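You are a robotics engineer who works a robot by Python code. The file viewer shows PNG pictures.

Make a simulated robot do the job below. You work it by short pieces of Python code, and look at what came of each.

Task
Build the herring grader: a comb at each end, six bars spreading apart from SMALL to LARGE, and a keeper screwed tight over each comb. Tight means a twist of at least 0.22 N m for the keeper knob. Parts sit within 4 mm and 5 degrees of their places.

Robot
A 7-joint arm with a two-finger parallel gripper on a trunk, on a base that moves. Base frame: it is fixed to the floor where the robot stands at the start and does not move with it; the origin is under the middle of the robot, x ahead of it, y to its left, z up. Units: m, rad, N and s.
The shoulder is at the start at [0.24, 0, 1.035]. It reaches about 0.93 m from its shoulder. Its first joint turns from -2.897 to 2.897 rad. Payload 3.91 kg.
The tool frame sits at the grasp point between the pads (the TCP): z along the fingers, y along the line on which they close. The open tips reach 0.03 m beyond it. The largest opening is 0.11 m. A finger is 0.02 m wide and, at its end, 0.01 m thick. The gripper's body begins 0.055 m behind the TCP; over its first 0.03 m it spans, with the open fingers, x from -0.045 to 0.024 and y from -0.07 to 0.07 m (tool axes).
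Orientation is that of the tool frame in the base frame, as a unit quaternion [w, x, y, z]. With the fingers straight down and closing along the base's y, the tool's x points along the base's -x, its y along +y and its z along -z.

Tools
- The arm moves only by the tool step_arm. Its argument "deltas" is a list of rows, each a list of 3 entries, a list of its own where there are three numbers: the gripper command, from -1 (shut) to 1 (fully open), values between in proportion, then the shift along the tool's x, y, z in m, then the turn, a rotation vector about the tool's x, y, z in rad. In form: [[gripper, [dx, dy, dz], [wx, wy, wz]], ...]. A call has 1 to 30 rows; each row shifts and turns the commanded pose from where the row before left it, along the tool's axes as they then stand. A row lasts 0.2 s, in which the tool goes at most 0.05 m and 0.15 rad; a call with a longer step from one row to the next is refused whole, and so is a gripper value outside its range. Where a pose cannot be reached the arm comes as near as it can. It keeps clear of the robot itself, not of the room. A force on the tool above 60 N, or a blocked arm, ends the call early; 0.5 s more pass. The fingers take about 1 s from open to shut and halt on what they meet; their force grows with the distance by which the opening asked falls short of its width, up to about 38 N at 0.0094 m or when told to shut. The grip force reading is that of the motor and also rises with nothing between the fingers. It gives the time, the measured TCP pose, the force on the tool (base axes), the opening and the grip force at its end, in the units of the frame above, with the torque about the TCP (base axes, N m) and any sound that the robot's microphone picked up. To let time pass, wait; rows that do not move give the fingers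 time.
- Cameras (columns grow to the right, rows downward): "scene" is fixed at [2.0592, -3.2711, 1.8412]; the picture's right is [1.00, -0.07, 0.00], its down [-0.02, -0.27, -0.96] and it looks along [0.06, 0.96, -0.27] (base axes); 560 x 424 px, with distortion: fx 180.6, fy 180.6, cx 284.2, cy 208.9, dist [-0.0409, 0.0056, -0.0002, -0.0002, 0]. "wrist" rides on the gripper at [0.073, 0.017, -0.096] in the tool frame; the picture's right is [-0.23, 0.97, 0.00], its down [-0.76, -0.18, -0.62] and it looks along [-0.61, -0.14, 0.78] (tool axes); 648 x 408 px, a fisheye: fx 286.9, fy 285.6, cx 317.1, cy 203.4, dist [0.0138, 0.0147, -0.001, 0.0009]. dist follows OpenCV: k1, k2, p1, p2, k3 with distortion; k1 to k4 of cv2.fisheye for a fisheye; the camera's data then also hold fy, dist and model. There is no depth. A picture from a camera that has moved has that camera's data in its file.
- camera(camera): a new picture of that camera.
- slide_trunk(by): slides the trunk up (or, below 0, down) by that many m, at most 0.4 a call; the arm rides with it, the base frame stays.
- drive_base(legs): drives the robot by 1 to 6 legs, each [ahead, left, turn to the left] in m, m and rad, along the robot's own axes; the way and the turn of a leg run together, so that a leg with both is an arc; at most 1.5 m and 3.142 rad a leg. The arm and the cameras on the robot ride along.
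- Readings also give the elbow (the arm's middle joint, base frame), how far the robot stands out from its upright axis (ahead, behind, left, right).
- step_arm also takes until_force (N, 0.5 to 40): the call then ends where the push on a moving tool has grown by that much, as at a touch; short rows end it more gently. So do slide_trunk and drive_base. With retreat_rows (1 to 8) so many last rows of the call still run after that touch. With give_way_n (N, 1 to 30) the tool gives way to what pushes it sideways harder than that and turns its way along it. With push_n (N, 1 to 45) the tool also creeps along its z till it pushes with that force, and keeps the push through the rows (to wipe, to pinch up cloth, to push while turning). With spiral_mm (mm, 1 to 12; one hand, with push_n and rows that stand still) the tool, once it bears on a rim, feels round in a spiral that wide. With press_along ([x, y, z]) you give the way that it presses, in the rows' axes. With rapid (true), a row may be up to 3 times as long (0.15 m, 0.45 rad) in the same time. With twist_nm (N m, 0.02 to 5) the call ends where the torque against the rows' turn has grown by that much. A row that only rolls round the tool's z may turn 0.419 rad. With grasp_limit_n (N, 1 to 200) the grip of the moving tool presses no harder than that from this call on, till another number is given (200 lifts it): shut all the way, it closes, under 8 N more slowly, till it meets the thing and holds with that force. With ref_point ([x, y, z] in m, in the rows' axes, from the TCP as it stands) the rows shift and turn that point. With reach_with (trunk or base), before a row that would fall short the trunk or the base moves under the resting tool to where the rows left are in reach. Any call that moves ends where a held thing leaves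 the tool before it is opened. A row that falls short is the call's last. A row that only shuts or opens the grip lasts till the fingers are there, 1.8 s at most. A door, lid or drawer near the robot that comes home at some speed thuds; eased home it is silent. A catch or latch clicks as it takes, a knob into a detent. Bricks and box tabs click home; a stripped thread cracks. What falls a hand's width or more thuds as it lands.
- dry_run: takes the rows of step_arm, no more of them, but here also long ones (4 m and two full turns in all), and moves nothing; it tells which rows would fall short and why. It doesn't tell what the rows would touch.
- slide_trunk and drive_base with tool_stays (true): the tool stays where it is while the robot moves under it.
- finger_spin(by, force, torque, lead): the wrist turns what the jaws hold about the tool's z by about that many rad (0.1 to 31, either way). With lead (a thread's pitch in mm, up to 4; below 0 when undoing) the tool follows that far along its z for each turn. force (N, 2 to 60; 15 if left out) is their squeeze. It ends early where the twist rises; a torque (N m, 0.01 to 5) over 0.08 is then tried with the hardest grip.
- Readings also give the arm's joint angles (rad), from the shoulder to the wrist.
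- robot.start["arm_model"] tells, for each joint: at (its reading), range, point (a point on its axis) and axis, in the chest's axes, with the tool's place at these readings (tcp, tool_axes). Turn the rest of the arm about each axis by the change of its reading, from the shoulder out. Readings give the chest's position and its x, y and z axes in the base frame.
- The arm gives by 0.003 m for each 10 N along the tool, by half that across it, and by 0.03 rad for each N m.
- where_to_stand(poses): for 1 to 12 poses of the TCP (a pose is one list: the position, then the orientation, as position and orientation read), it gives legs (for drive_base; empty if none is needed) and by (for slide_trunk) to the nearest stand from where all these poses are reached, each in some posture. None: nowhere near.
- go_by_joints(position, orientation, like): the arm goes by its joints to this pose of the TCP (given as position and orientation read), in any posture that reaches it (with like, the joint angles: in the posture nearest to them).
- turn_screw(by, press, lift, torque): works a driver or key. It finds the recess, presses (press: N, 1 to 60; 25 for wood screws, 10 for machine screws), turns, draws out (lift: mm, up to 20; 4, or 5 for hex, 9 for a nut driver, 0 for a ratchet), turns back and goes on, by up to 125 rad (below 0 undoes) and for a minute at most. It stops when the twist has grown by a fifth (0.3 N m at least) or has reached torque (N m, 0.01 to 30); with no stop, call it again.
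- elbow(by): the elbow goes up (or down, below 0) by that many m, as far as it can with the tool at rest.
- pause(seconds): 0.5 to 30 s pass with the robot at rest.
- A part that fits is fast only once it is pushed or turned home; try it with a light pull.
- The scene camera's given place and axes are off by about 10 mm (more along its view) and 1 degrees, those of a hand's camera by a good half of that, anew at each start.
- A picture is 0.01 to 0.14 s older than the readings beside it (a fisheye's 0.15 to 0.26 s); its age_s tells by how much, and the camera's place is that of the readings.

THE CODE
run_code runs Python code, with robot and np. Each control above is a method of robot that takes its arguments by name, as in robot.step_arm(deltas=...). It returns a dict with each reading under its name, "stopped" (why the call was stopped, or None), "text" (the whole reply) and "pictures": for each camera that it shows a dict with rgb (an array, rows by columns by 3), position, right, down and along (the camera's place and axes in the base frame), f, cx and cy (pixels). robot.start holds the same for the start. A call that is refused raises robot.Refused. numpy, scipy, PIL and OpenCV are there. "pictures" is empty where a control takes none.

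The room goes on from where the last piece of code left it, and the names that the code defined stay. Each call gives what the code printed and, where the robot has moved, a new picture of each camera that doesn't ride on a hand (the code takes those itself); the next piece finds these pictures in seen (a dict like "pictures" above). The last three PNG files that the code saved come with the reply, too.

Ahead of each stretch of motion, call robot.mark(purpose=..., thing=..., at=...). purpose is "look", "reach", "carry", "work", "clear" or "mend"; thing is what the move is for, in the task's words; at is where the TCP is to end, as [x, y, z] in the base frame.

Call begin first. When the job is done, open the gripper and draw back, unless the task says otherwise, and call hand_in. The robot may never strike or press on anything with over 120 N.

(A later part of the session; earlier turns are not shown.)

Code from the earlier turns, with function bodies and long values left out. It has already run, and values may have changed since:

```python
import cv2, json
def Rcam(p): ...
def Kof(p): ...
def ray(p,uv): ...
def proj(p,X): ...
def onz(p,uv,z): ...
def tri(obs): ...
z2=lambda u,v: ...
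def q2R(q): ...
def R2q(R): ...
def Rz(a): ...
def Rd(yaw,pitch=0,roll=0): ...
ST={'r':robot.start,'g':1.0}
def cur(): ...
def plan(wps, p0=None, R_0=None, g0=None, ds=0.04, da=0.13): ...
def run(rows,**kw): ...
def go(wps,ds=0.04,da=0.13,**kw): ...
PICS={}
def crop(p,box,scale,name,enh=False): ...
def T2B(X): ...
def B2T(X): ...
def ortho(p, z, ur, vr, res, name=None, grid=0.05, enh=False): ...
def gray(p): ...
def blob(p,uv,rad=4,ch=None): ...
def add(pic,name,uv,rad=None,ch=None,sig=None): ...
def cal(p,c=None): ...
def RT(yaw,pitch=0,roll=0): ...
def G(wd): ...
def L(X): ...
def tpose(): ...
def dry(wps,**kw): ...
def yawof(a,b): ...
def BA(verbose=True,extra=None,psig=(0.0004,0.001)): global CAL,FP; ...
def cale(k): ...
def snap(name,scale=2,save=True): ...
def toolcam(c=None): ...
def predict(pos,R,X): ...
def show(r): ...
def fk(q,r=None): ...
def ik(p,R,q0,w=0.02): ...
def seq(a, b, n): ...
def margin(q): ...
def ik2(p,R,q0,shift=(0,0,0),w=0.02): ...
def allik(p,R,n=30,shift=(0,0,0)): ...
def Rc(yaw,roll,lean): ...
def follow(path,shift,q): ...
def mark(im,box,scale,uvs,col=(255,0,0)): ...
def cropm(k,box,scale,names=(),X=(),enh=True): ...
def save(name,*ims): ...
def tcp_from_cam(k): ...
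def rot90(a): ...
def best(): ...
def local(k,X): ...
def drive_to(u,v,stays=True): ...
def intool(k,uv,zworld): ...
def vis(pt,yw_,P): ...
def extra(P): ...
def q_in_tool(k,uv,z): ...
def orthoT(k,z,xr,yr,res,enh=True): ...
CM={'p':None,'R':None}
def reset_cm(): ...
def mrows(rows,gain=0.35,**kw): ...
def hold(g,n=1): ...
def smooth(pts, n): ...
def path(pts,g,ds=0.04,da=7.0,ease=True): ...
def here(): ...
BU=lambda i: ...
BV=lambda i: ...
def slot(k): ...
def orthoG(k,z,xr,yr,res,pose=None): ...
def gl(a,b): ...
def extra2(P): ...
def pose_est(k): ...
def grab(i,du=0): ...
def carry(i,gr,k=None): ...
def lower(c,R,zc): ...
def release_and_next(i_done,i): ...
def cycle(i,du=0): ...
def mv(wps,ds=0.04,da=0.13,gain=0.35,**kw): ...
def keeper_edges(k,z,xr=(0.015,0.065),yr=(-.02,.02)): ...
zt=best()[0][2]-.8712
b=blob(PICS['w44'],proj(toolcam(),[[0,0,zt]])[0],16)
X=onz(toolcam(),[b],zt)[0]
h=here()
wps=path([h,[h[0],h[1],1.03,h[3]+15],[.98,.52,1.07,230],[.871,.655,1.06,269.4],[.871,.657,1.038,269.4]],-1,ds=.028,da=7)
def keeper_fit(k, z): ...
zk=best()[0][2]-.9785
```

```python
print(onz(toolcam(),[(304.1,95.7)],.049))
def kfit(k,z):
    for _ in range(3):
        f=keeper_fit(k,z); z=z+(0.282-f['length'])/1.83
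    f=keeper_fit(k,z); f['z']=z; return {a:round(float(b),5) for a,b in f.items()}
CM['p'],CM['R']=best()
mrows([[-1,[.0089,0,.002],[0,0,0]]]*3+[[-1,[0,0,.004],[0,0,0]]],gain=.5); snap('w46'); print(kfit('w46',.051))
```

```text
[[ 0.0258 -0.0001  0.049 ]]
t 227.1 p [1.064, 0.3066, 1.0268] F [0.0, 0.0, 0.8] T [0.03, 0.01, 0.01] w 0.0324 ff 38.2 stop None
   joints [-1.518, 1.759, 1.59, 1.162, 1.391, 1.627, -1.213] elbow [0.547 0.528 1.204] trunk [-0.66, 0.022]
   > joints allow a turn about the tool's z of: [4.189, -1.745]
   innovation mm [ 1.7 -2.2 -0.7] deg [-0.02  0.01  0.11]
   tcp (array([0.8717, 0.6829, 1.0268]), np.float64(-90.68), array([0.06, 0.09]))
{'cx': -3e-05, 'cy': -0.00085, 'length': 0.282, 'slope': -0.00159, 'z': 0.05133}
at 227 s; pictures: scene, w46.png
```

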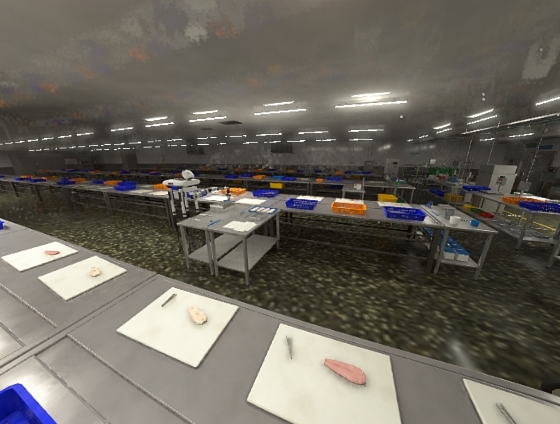

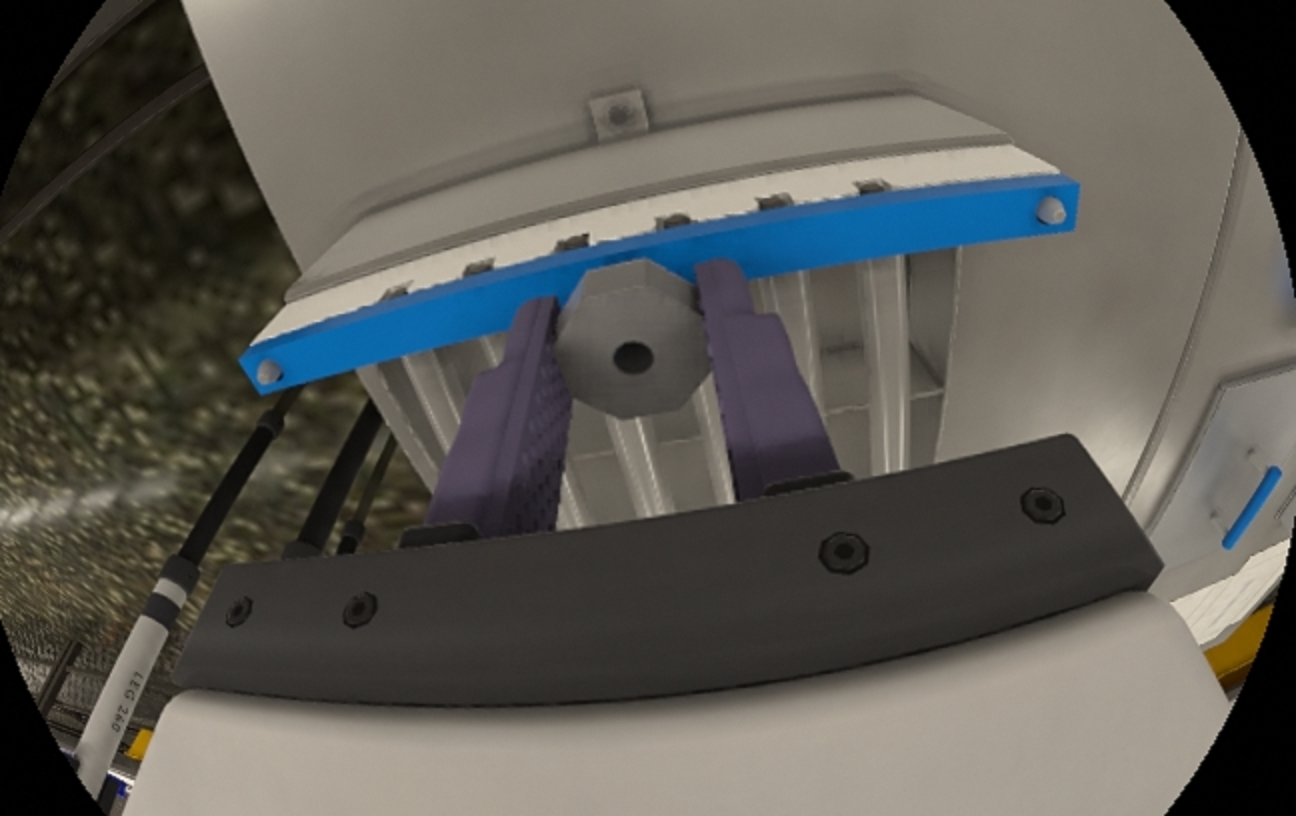

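```python
r=mrows([[-1,[.0013,-.0006,.0005],[0,0,0]]]+[[-1,[0,0,.001],[0,0,0]]]*14,until_force=4); snap('w47',save=False); print(kfit('w47',.046),blob(PICS['w47'],(316.3,178.5),16))
save('c18',crop(PICS['w47'],(230,80,410,230),5,None))
```

```text
t 230.2 p [1.0646, 0.3089, 1.0181] F [1.1, 0.2, 0.8] T [-0.03, 0.01, -0.02] w 0.0324 ff 38.1 stop stopped in row 13: the force on the tool changed by as much as was asked; the commanded pose now lies on the row's line, as far along as the tool got
   joints [-1.52, 1.747, 1.599, 1.162, 1.398, 1.614, -1.21] elbow [0.546 0.529 1.202] trunk [-0.653, 0.029]
   > joints allow a turn about the tool's z of: [4.189, -1.745]
   > stopped in row 13: the force on the tool changed by as much as was asked; the commanded pose now lies on the row's line, as far along as the tool got
   tcp (array([0.8714, 0.6852, 1.0181]), np.float64(-90.68), array([0., 0.]))
{'cx': -0.00192, 'cy': -0.00025, 'length': 0.282, 'slope': -0.0013, 'z': 0.04013} [316.281  178.5213]
at 230 s; pictures: scene, c18.png
```

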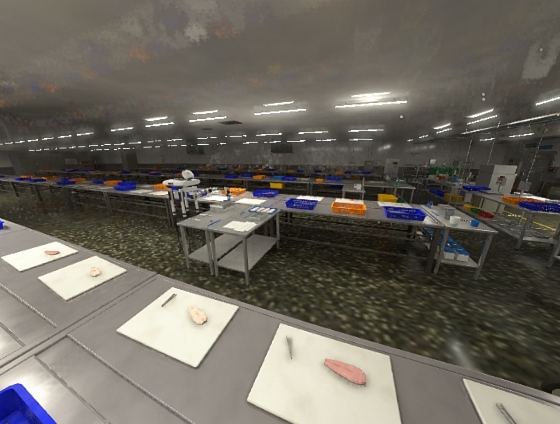

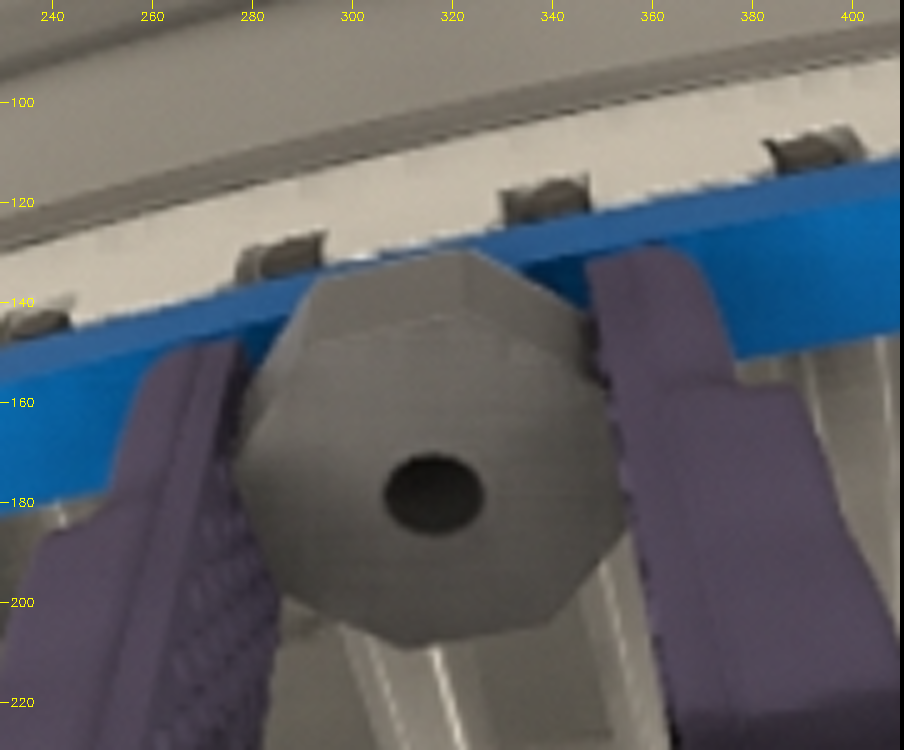

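```python
robot.mark(purpose='work',thing='keeper knob',at=L(T2B([.8707,.686,1.012])))
mrows([[G(.04),[0,0,0],[0,0,0]],[G(.04),[-.0016,-.0002,0],[0,0,0]]])
snap('w48',save=False); print(kfit('w48',.04),onz(toolcam(),[blob(PICS['w48'],(316.3,176),16)],.0118))
r=robot.finger_spin(by=31,force=15,torque=0.32,lead=1.25); ST['r']=r; show(r); print(tpose()); snap('w49');
```

```text
t 231.3 p [1.0625, 0.3073, 1.018] F [-0.1, -0.2, 0.3] T [0.02, 0.04, 0.0] w 0.0403 ff 0.1 stop None
   joints [-1.525, 1.749, 1.597, 1.175, 1.398, 1.614, -1.218] elbow [0.543 0.528 1.2  ] trunk [-0.653, 0.029]
   > joints allow a turn about the tool's z of: [4.189, -1.745]
   innovation mm [-1.1 -0.7 -0.1] deg [0. 0. 0.]
   tcp (array([0.87  , 0.6829, 1.018 ]), np.float64(-90.68), array([0., 0.]))
{'cx': -0.00059, 'cy': -0.0004, 'length': 0.282, 'slope': -0.00112, 'z': 0.03992} [[ 0.0001 -0.0006  0.0118]]
t 294.4 p [1.0642, 0.3084, 1.0134] F [0.2, 0.1, -0.5] T [-0.01, -0.04, 0.0] w 0.051 ff 0.1 stop None
   joints [-1.517, 1.712, 1.557, 1.164, 1.456, 1.649, 2.628] elbow [0.547 0.53  1.191] trunk [-0.653, 0.029]
   > mean force: [-0.01, -0.17, -0.11]
   > fingers rolled: 19.548
   > strokes: 7
(array([0.8712, 0.6846, 1.0134]), np.float64(48.93), array([-0.61,  0.27]))
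at 294 s; pictures: scene, w49.png
```

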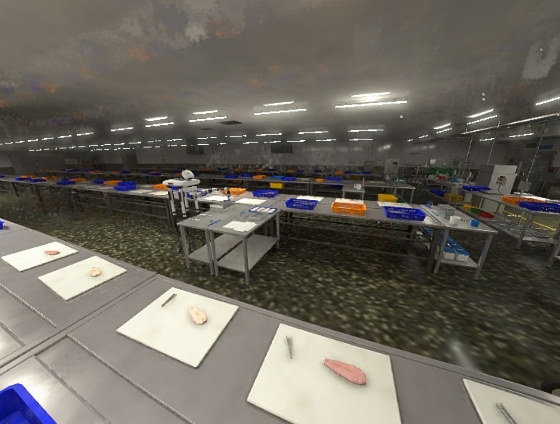

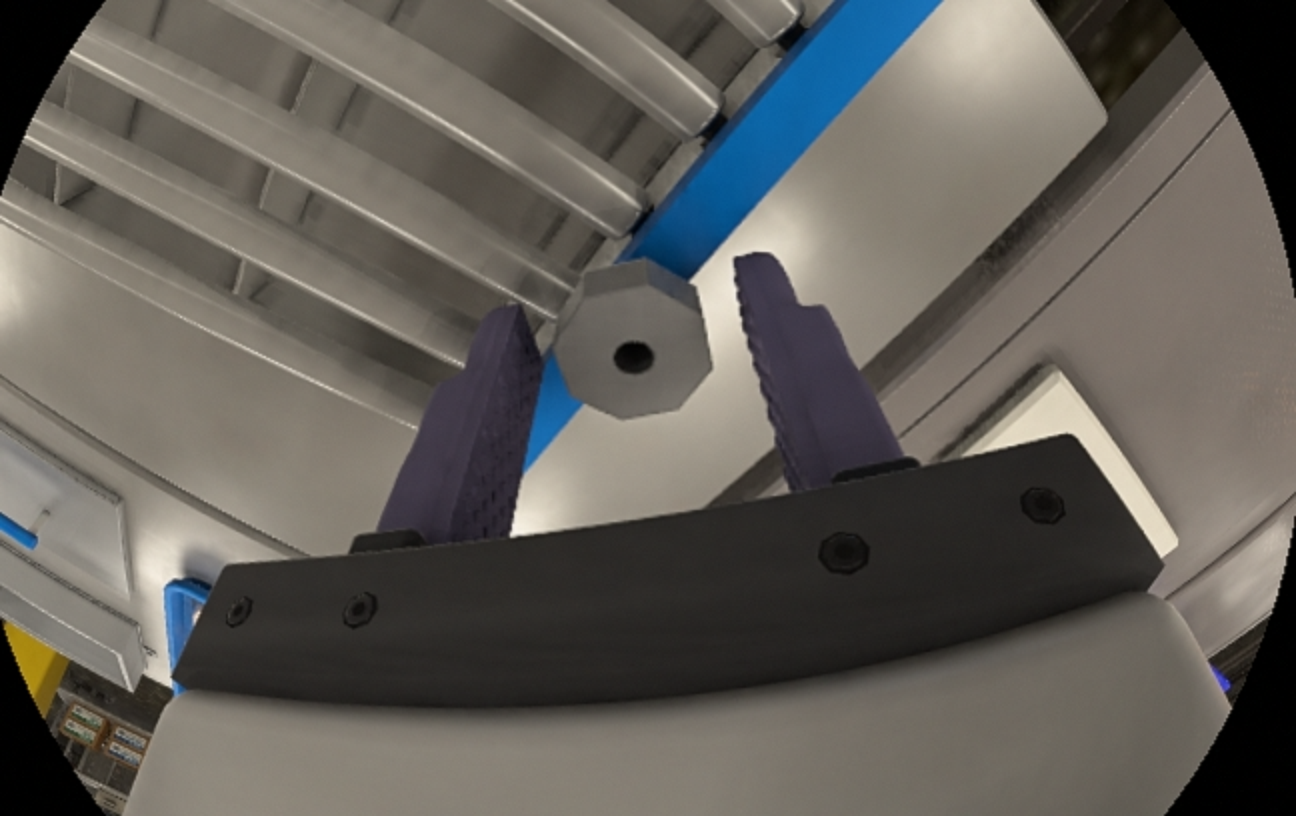

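```python
print(r['text']); print(r.keys())
r=robot.finger_spin(by=31,force=15,torque=0.32,lead=1.25); ST['r']=r; print(r['text']); print(tpose()); snap('w50');
```

```text
clock: 294.4
position: [1.0642, 0.3084, 1.0134]
orientation: [-0.003, -0.233, 0.973, 0.005]
ft_force: [0.2, 0.1, -0.5]
mean force: [-0.01, -0.17, -0.11]
ft_torque: [-0.01, -0.04, 0.0]
width: 0.051
finger_force: 0.1
joint angles: [-1.517, 1.712, 1.557, 1.164, 1.456, 1.649, 2.628]
elbow: [0.7056, 0.2861, 1.1908]
trunk travel left (down, up): [-0.653, 0.029]
robot x, y, heading: [0.2984, 0.0739, -0.398]
stands out: [0.677, 0.34, 0.564, 0.34]
chest position: [0.4285, 0.0187, 1.1385]
chest axes: [[0.9244, -0.3815, 0.0], [0.3815, 0.9244, 0.0], [0.0, 0.0, 1.0]]
fingers rolled: 19.548
strokes: 7
dict_keys(['stopped', 'text', 'clock', 'position', 'orientation', 'ft_force', 'mean force', 'ft_torque', 'width', 'finger_force', 'joint angles', 'elbow', 'trunk travel left (down, up)', 'robot x, y, heading', 'stands out', 'chest position', 'chest axes', 'fingers rolled', 'strokes', 'pictures'])
clock: 331.5
position: [1.0636, 0.308, 1.0129]
orientation: [0.003, -0.345, 0.939, 0.005]
ft_force: [0.5, 0.2, 0.3]
mean force: [-0.09, -0.02, 0.04]
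ft_torque: [0.0, 0.02, -0.04]
width: 0.0509
finger_force: 0.1
joint angles: [-1.524, 1.723, 1.573, 1.176, 1.442, 1.627, 2.389]
elbow: [0.7042, 0.2879, 1.1945]
trunk travel left (down, up): [-0.653, 0.029]
robot x, y, heading: [0.2984, 0.0739, -0.398]
stands out: [0.679, 0.34, 0.557, 0.34]
chest position: [0.4285, 0.0187, 1.1385]
chest axes: [[0.9244, -0.3815, 0.0], [0.3815, 0.9244, 0.0], [0.0, 0.0, 1.0]]
fingers rolled: 6.004
strokes: 4
stopped: the twist at the wrist rose to the torque asked for
(array([0.8708, 0.684 , 1.0129]), np.float64(62.35), array([-0.13,  0.66]))
at 332 s; pictures: scene, w50.png
```

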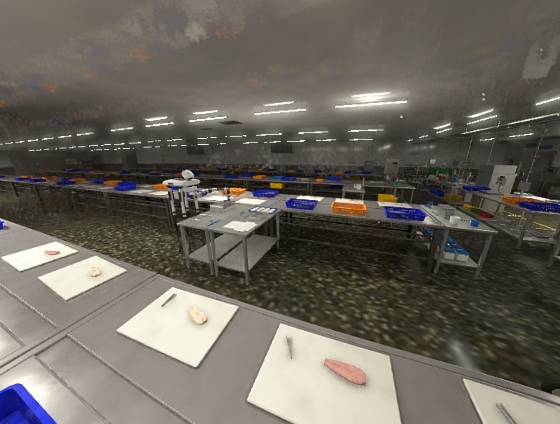

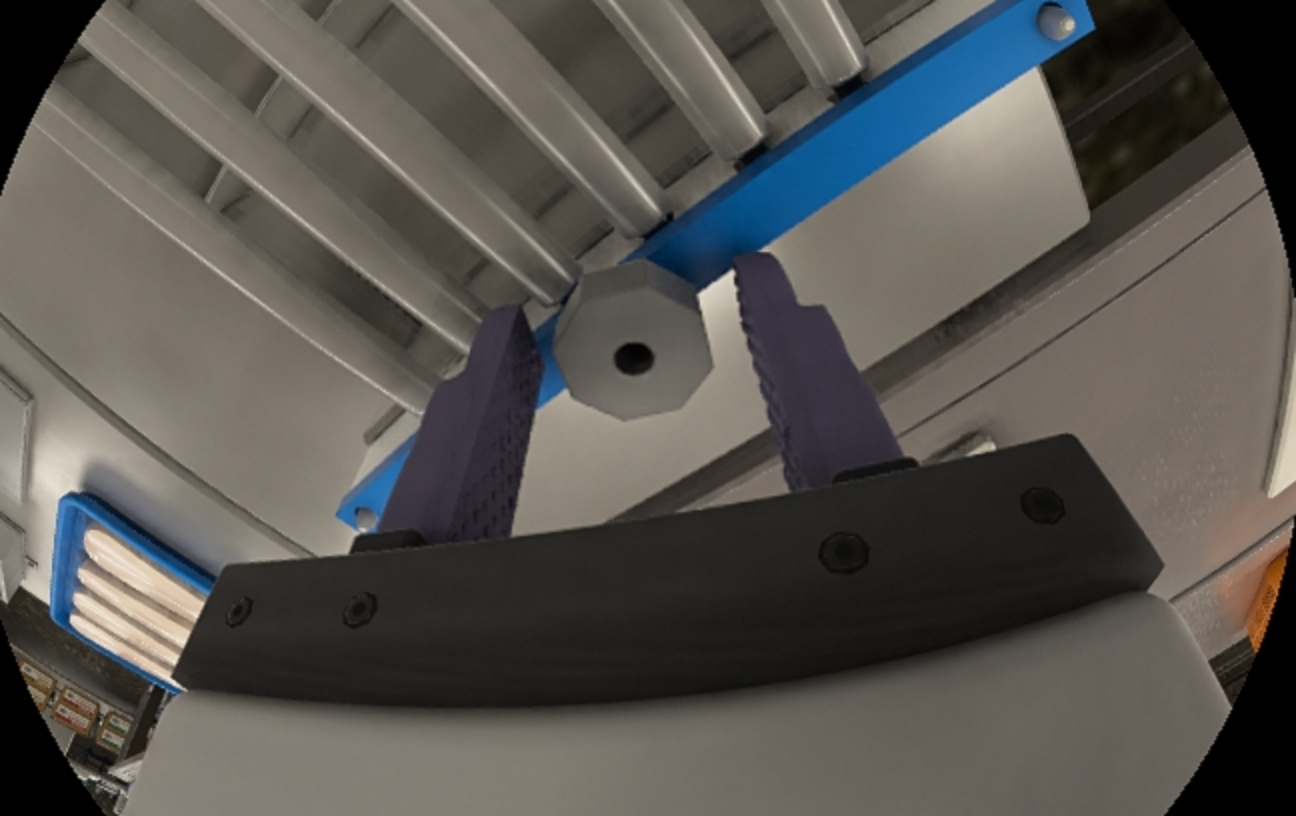

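```python
reset_cm(); B0=B2T(ST['r']['robot x, y, heading'][:2]+[0]); print(B0,B2T(ST['r']['chest position']))
for ub,vb in[(.28,-.10),(.29,-.12),(.30,-.12)]:
    sh=np.array([ub,vb,0])-B0
    pts=[(1.09,-.13,1.05,88),(1.2305,-.189,.93,88.5),(1.2305,-.189,.876,88.5),(1.22,-.18,.98,88.5),(.867,.27,1.08,170),(.867,.305,1.0,179.5),(1.149,-.163,.93,137),(1.149,-.163,.88,137),(.867,.28,1.06,269),(.867,.305,1.01,269)]
    rows=plan([(T2B(np.array(x[:3])-sh),RT(x[3]),None) for x in pts],ds=2,da=3)
    print(ub,vb,robot.dry_run(deltas=rows[:6])['text'][:150])
    q=np.array([-0.6,1.7,1.6,1.4,1.4,1.5,1.0])
    for x in pts:
        q,e=ik2(T2B(x[:3]),RT(x[3]),q,sh); print('  ',x,np.round(q,2),round(e,3))
    break
# table edge
for k,pts in[('w1',[(330,39),(400,29),(250,62)]),]:
    pass
im=ortho(cale('w1'),.847,(.62,.70),(-.42,.3),.0006,'o16',grid=.02)
```

```text
[0.249  0.1803 0.    ] [0.3903 0.1779 1.1385]
0.28 -0.1 every row is in reach
   (1.09, -0.13, 1.05, 88) [-0.71  1.82  1.55  1.47  1.32  1.62  0.83] 0.0
   (1.2305, -0.189, 0.93, 88.5) [-0.14  1.6   1.69  0.51  1.45  1.54  1.22] 0.0
   (1.2305, -0.189, 0.876, 88.5) [-0.12  1.52  1.71  0.47  1.47  1.46  1.24] 0.0
   (1.22, -0.18, 0.98, 88.5) [-0.22  1.67  1.67  0.66  1.43  1.59  1.16] 0.0
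   (0.867, 0.27, 1.08, 170) [-1.72  1.86  1.45  1.7   1.26  1.65  0.16] 0.0
   (0.867, 0.305, 1.0, 179.5) [-1.71  1.77  1.58  1.66  1.38  1.54  0.06] 0.0
   (1.149, -0.163, 0.93, 137) [-0.52  1.63  1.67  1.22  1.48  1.5   0.05] 0.0
   (1.149, -0.163, 0.88, 137) [-0.51  1.57  1.71  1.21  1.52  1.44  0.05] 0.0
   (0.867, 0.28, 1.06, 269) [-1.72  1.87  1.51  1.69  1.27  1.6  -1.54] 0.0
   (0.867, 0.305, 1.01, 269) [-1.71  1.8   1.59  1.65  1.35  1.54 -1.49] 0.0
at 332 s; pictures: scene, o16.png
```

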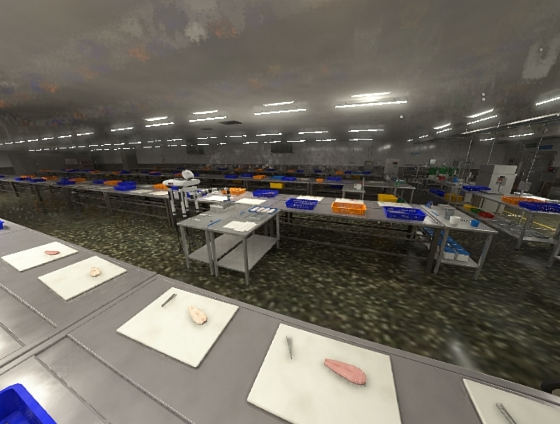

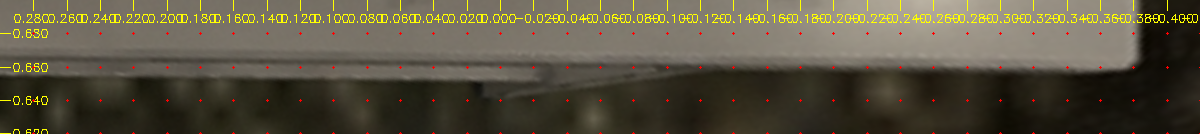

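```python
h=here()
robot.mark(purpose='clear',thing='keeper knob',at=L(T2B([h[0],h[1],1.07])))
mrows([[G(.051),[0,0,-.02],[0,0,0]],[G(.051),[0,0,-.03],[0,0,0]]],gain=.6)
robot.mark(purpose='reach',thing='second keeper',at=L(T2B([1.2305,-.189,.879])))
h=here()
mv(path([h,[.90,.62,1.085,h[3]+5],[1.11,.13,1.04,88.5]],G(.036),ds=.045),da=.15,gain=.8)
drive_to(.285,-.12,stays=False); reset_cm(); print(tpose())
mv([(T2B([1.2305,-.189,.945]),RT(88.5),G(.036))],ds=.03,gain=.8); snap('w51');
```

```text
t 332.4 p [1.0661, 0.3066, 1.0627] F [-0.6, 0.4, 0.3] T [0.01, 0.01, 0.04] w 0.0509 ff 0.0 stop None
   joints [-1.503, 1.787, 1.534, 1.124, 1.403, 1.696, 2.409] elbow [0.552 0.526 1.218] trunk [-0.66, 0.022]
   > joints allow a turn about the tool's z of: [0.524, -5.236]
   innovation mm [ 2.7  0.2 -0.2] deg [-0.11 -0.04  0.  ]
   tcp (array([0.8736, 0.6836, 1.0627]), np.float64(62.35), array([-0.21,  0.74]))
t 335.8 p [1.0767, -0.2937, 1.0397] F [-0.4, 1.0, -0.6] T [0.0, -0.07, 0.02] w 0.036 ff 0.1 stop None
   joints [-0.555, 1.82, 1.642, 1.23, 1.312, 1.592, 0.925] elbow [0.809 0.328 1.229] trunk [-0.66, 0.022]
   > joints allow a turn about the tool's z of: [2.094, -4.014]
   innovation mm [-1.7  1.  -0.3] deg [-0.13 -0.22  0.17]
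   tcp (array([1.1083, 0.131 , 1.0397]), np.float64(88.33), array([-0.12,  0.22]))
t 339.0 p [0.9982, -0.5876, 1.0381] F [-0.8, -0.1, -0.5] T [0.03, -0.01, 0.01] w 0.036 ff 0.0 stop None
   joints [-0.555, 1.82, 1.642, 1.23, 1.312, 1.59, 0.916] elbow [0.848 0.032 1.23 ] trunk [-0.658, 0.025]
base [ 0.2903 -0.1243  0.    ] -0.393
(array([ 1.1456, -0.1709,  1.0381]), np.float64(88.74), array([-0.25,  0.04]))
t 340.4 p [1.0701, -0.6369, 0.9449] F [0.4, -0.2, -0.5] T [-0.02, 0.04, 0.02] w 0.036 ff 0.1 stop None
   joints [-0.227, 1.635, 1.738, 0.632, 1.398, 1.531, 1.189] elbow [ 0.888 -0.079  1.159] trunk [-0.658, 0.025]
   > joints allow a turn about the tool's z of: [1.745, -4.189]
   innovation mm [ 0.3 -0.7 -0.1] deg [-0.35 -0.09 -0.24]
   tcp (array([ 1.2308, -0.1897,  0.9449]), np.float64(88.74), array([-0.35,  0.1 ]))
at 340 s; pictures: scene, w51.png
```

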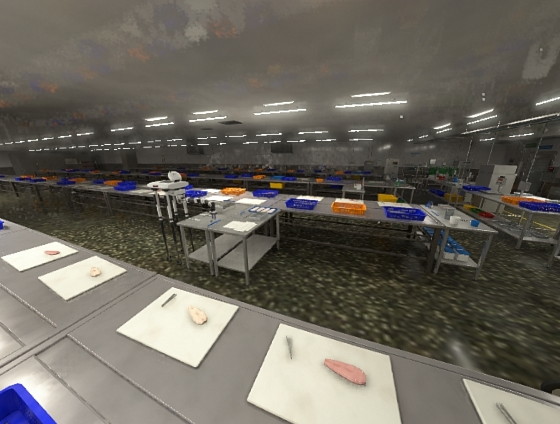

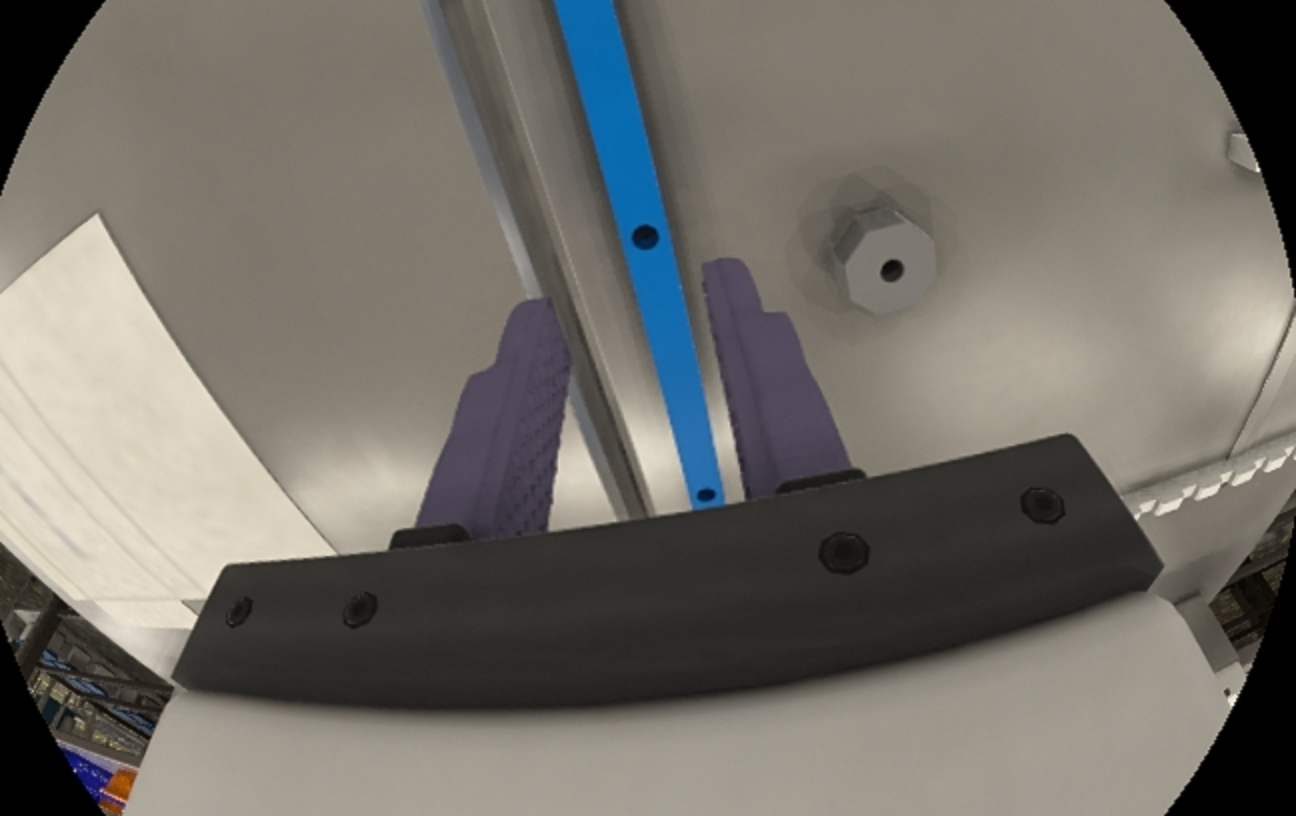

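```python
b1=add('w51','kb1',(322.5,118),9,2); b2=add('w51','kb2',(353,247.3),6,2); print(b1,b2,add('w51','nR',(445.7,135),9))
P=onz(toolcam(),[b1,b2],.088); tc=toolcam(); s_=.129/np.linalg.norm(P[0]-P[1]); P=tc['position']+(P-tc['position'])*s_; print(P)
CM['p'],CM['R']=best(); c=CM['p']+CM['R']@P[0]; c2=CM['p']+CM['R']@P[1]; yk=yawof(c,c2); print(B2T(c),B2T(c2),yk)
print(keeper_edges('w51',P[0][2]))
```

```text
[322.1925 117.9524] [352.6784 247.0284] [445.5587 134.7648]
[[-0.0034  0.0032  0.0877]
 [-0.1324  0.0031  0.0877]]
[ 1.2274 -0.1862  0.8569] [ 1.2303 -0.0572  0.8571] 88.69107653984526
(array([ 0.0003, -0.0049]), array([0.0003, 0.0113]), np.float64(0.016161904761905217))
at 340 s; pictures: none, as the robot has not moved
```

```python
r=mv([([c[0],c[1],.897],RT(yk),G(.03),.02),([c[0],c[1],.8795],None,G(.03),.006)],gain=.6)
snap('w52',save=False)
e=keeper_edges('w52',.022); zt=(.022+.0935)*0.0161/e[2]-.0935; print(e,zt)
b=blob(PICS['w52'],proj(toolcam(),[[0,0,zt]])[0],14,2); X=onz(toolcam(),[b],zt)[0]; print(b,X)
save('c13',crop(PICS['w52'],(200,0,440,270),3,None))
```

```text
t 341.8 p [1.0699, -0.6327, 0.881] F [-0.2, -0.1, 0.9] T [0.03, -0.02, -0.01] w 0.0296 ff 0.1 stop None
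   joints [-0.248, 1.553, 1.766, 0.665, 1.433, 1.435, 1.182] elbow [ 0.885 -0.069  1.131] trunk [-0.658, 0.025]
   > joints allow a turn about the tool's z of: [1.745, -4.189]
   innovation mm [1.6 0.3 1.5] deg [ 0.09 -0.35  0.52]
   tcp (array([ 1.229 , -0.1858,  0.881 ]), np.float64(88.17), array([0.1 , 0.35]))
(array([-0.0097, -0.0054]), array([-0.0078,  0.0102]), np.float64(0.015680952380952826)) 0.025086547221375294
[319.7471 158.2917] [0.0011 0.002  0.0251]
at 342 s; pictures: scene, c13.png
```

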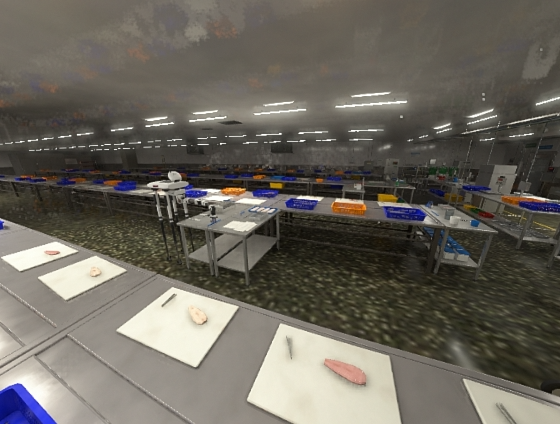

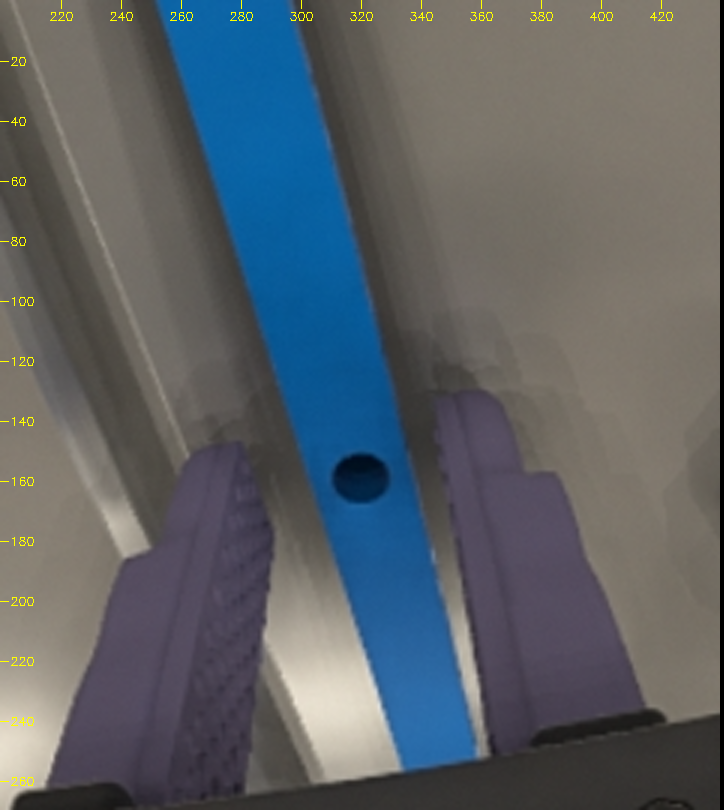

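```python
mrows([[G(.03),[0.001,0.002,.0027],[0,0,-.007]]]+hold(G(.03),1)+hold(-1,3),gain=.5); snap('w53',save=False); GK=best()
mrows([[-1,[0,0,-.006],[0,0,0]]]*3+hold(-1,2),gain=.5); snap('w54',save=False)
save('c13',*[crop(PICS[k],(200,0,440,270),3,None) for k in('w53','w54')])
for k in('w53','w54'): print(keeper_edges(k,.021))
print(B2T(GK[0]),np.degrees(GK[1][2]))
```

```text
t 343.5 p [1.0664, -0.6305, 0.8807] F [1.4, 2.0, 2.6] T [0.05, 0.09, 0.01] w 0.0148 ff 37.9 stop None
   joints [-0.262, 1.553, 1.766, 0.695, 1.431, 1.428, 1.159] elbow [ 0.885 -0.068  1.128] trunk [-0.658, 0.025]
   > mean force: [0.12, 0.65, 2.35]
   > joints allow a turn about the tool's z of: [1.745, -4.189]
   innovation mm [-1.4  1.8  3. ] deg [ 0.23  0.4  -0.06]
   tcp (array([ 1.2249, -0.1851,  0.8807]), np.float64(88.84), array([ 0.28, -0.2 ]))
t 344.6 p [1.0666, -0.6318, 0.8966] F [-0.1, 0.7, 0.0] T [0.01, -0.02, 0.04] w 0.0148 ff 38.1 stop None
   joints [-0.269, 1.576, 1.758, 0.707, 1.426, 1.445, 1.154] elbow [ 0.887 -0.066  1.138] trunk [-0.658, 0.025]
   > mean force: [-0.2, 0.02, -0.3]
   > joints allow a turn about the tool's z of: [1.745, -4.189]
   innovation mm [ 0.  -0.2 -0.6] deg [0.27 0.17 0.22]
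   tcp (array([ 1.2256, -0.1862,  0.8966]), np.float64(88.59), array([ 0.44, -0.17]))
(array([ 0.001 , -0.0081]), array([0.0011, 0.0081]), np.float64(0.016157142857143317))
(array([ 0.0001, -0.008 ]), array([0.0015, 0.008 ]), np.float64(0.016054761904762363))
[ 1.2253 -0.1847  0.8805] [  0.1035  -0.2699 -57.2951]
at 345 s; pictures: scene, c13.png
```

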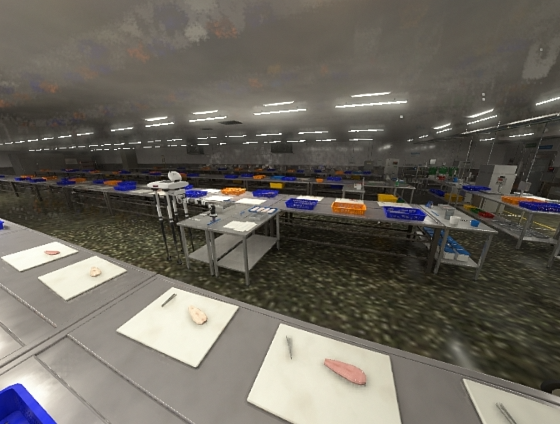

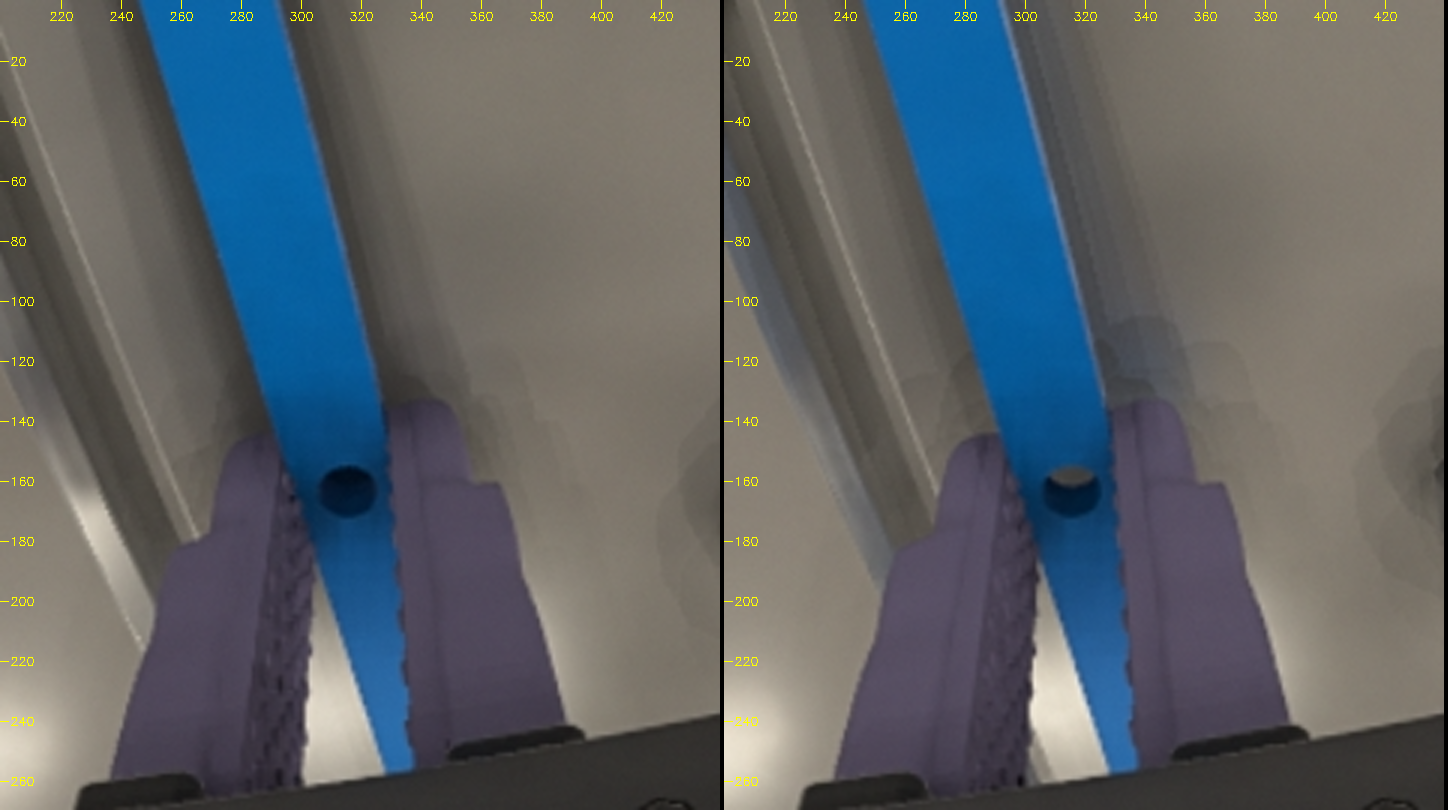

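```python
robot.mark(purpose='carry',thing='keeper over the LARGE comb',at=L(T2B([.867,.3055,1.0])))
CM['p'],CM['R']=best(); h=here()
wps=path([h,[h[0]-.02,h[1]+.01,1.03,h[3]],[.95,.12,1.07,160],[.856,.318,1.065,179.45],[.856,.318,1.036,179.45]],-1,ds=.031)
print(len(wps))
r=mv(wps,da=.15,gain=.8); snap('w55');
save('c18',cropm('w55',(300,70,380,150),10,['sL']),orthoT('w55',best()[0][2]-.9683,(-.10,.075),(-.005,.04),.0002))
```

```text
25
t 350.0 p [0.9122, -0.0296, 1.0371] F [0.6, 0.4, 0.1] T [-0.01, 0.01, 0.0] w 0.0148 ff 37.8 stop None
   joints [-1.747, 1.852, 1.592, 1.581, 1.293, 1.552, 0.169] elbow [0.508 0.221 1.243] trunk [-0.658, 0.025]
   > joints allow a turn about the tool's z of: [2.793, -1.571]
   innovation mm [ 0.9 -3.7  1.1] deg [ 0.07 -0.25 -0.18]
   tcp (array([0.8569, 0.3143, 1.0371]), np.float64(179.63), array([-0.25,  0.07]))
at 350 s; pictures: scene, w55.png, c18.png
```

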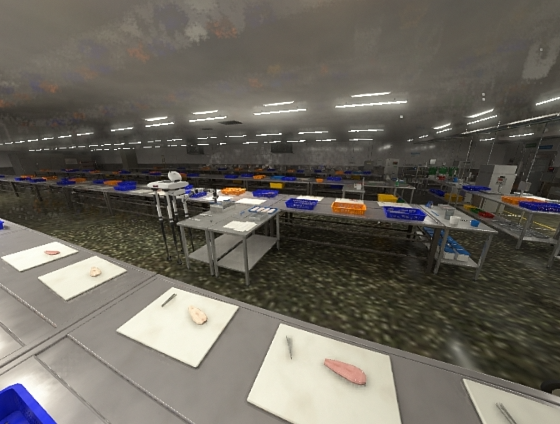

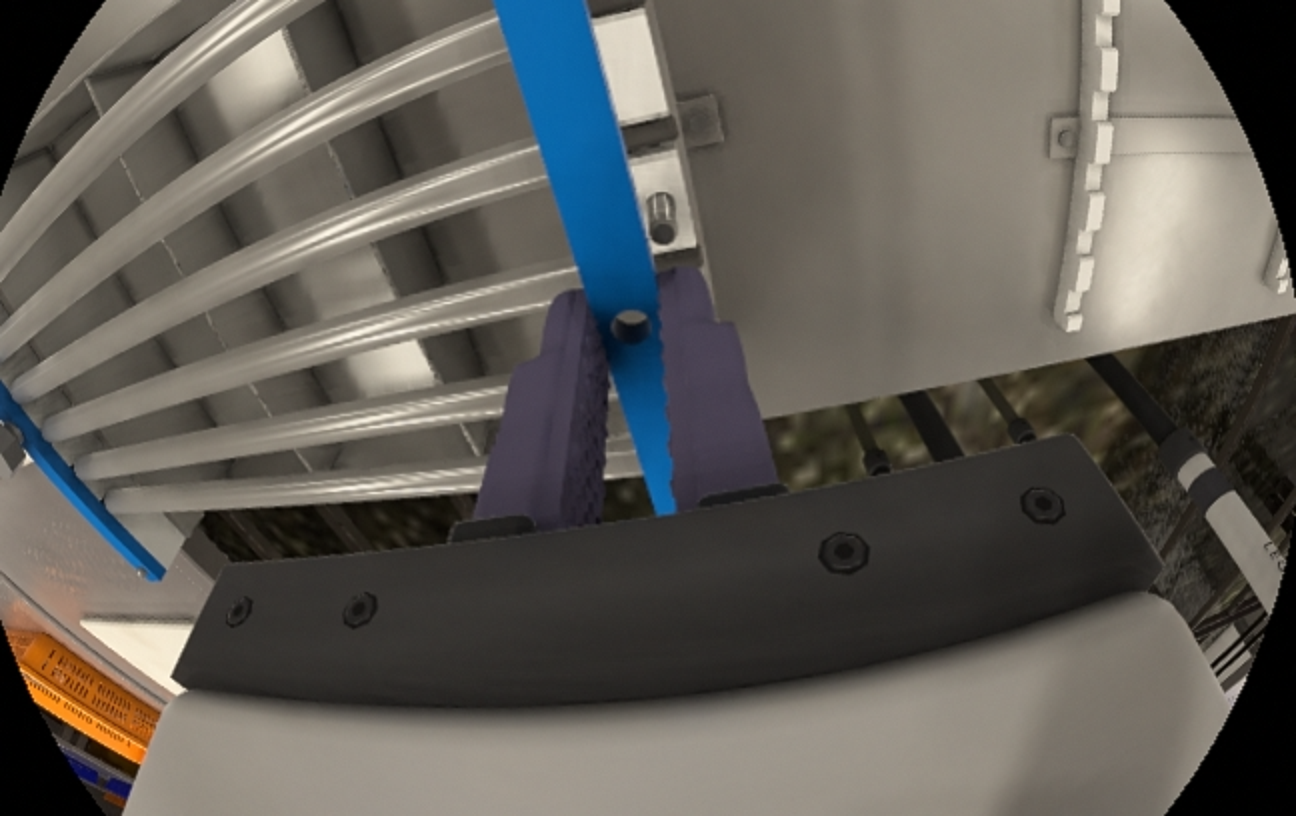

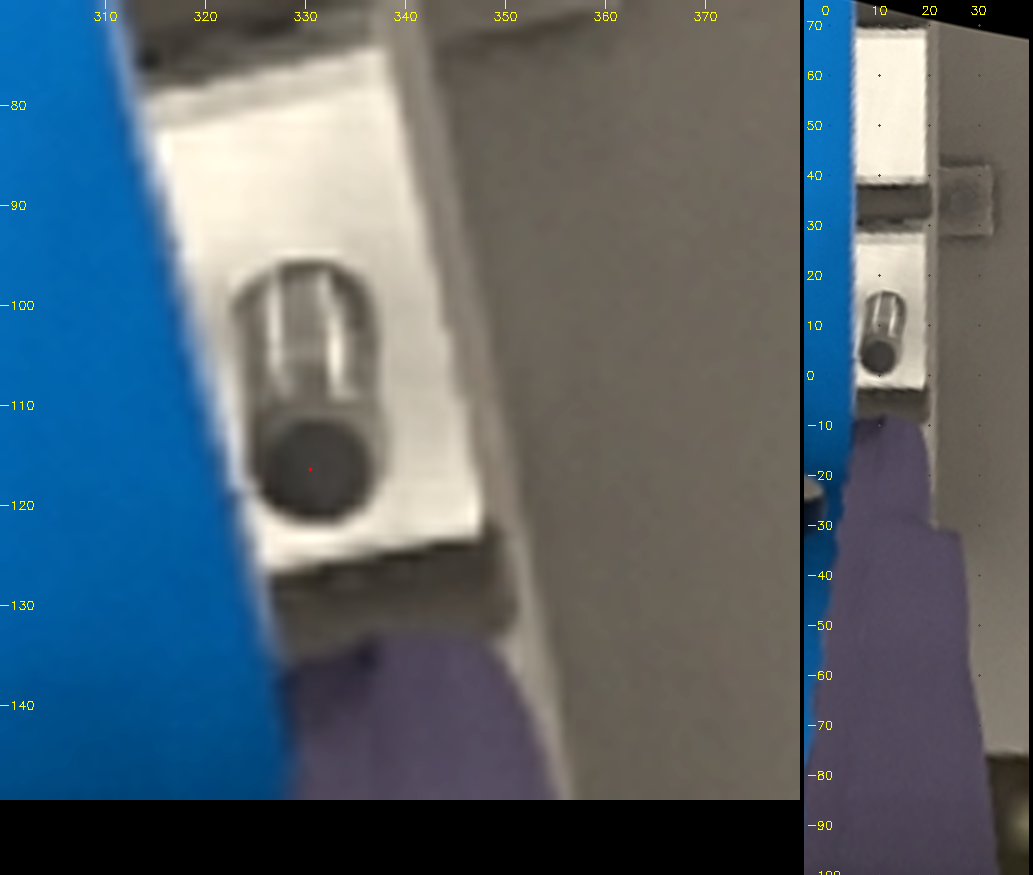

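```python
CM['p'],CM['R']=best(); zt=CM['p'][2]-.9902
S_=onz(toolcam(),[(330.8,116.5)],zt)[0]; H_=onz(toolcam(),[(315.4,163.4)],.021)[0]; print(zt,S_,H_,onz(toolcam(),[(330,102.5)],zt+.022))
d=S_-H_; dz=zt-.031-.003; z55=zt+.022
mrows([[-1,[d[0]/2,d[1]/2,dz*.3],[0,0,0]],[-1,[d[0]/2,d[1]/2,dz*.3],[0,0,0]],[-1,[0,0,dz*.4],[0,0,0]]],gain=.5); snap('w56',save=False)
z56=z55-dz; print(dz,best()[0][2]-.9902)
a=orthoT('w55',z55,(d[0]-.005,d[0]+.062),(d[1],d[1]+.025),.0001); b_=orthoT('w56',z56,(-.005,.062),(0,.025),.0001)
save('c18',a,b_)
```

```text
0.04689123039083465 [0.0122 0.0106 0.0469] [ 0.0012 -0.0002  0.021 ] [[0.0125 0.0111 0.0689]]
t 350.9 p [0.9171, -0.0417, 1.0246] F [-0.5, -0.9, -0.3] T [0.0, 0.03, 0.0] w 0.0148 ff 38.1 stop None
   joints [-1.723, 1.838, 1.606, 1.597, 1.306, 1.532, 0.136] elbow [0.514 0.226 1.233] trunk [-0.658, 0.025]
   > joints allow a turn about the tool's z of: [2.793, -1.745]
   innovation mm [-0.9  0.4  0.5] deg [-0.05 -0.05  0.1 ]
   tcp (array([0.8659, 0.3049, 1.0246]), np.float64(179.52), array([-0.25,  0.07]))
0.01289123039083465 0.034541129426564066
at 351 s; pictures: scene, c18.png
```

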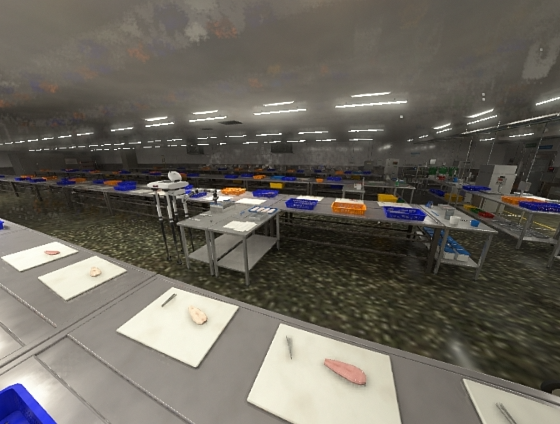

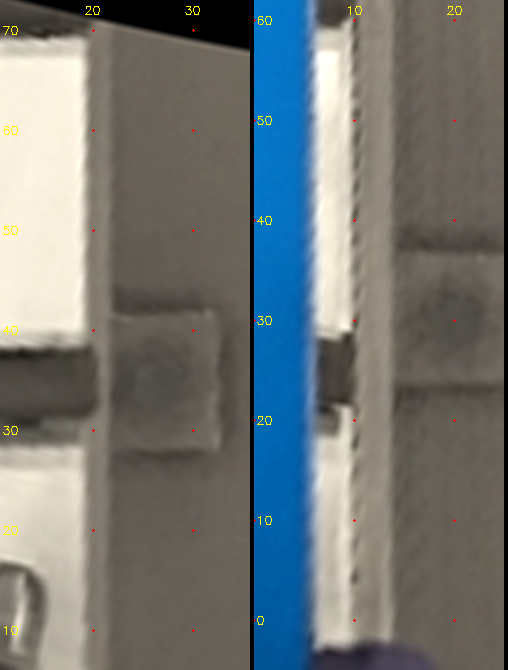

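```python
rows=[[-1,[0.0011,0.0001,0.0005],[0,0,0]]]+[[-1,[0,0,0.002],[0,0,0]]]*15
r=mrows(rows,until_force=6); snap('w57');
```

```text
t 354.5 p [0.9173, -0.0419, 1.0] F [-4.1, 0.0, 0.5] T [-0.01, 0.03, -0.01] w 0.0148 ff 37.7 stop stopped in row 15: the force on the tool changed by as much as was asked; the commanded pose now lies on the row's line, as far along as the tool got
   joints [-1.721, 1.808, 1.639, 1.609, 1.337, 1.499, 0.127] elbow [0.516 0.228 1.227] trunk [-0.657, 0.025]
   > joints allow a turn about the tool's z of: [2.793, -2.269]
   > stopped in row 15: the force on the tool changed by as much as was asked; the commanded pose now lies on the row's line, as far along as the tool got
   tcp (array([0.8662, 0.3048, 1.    ]), np.float64(179.51), array([-0.34, -0.06]))
at 355 s; pictures: scene, w57.png
```

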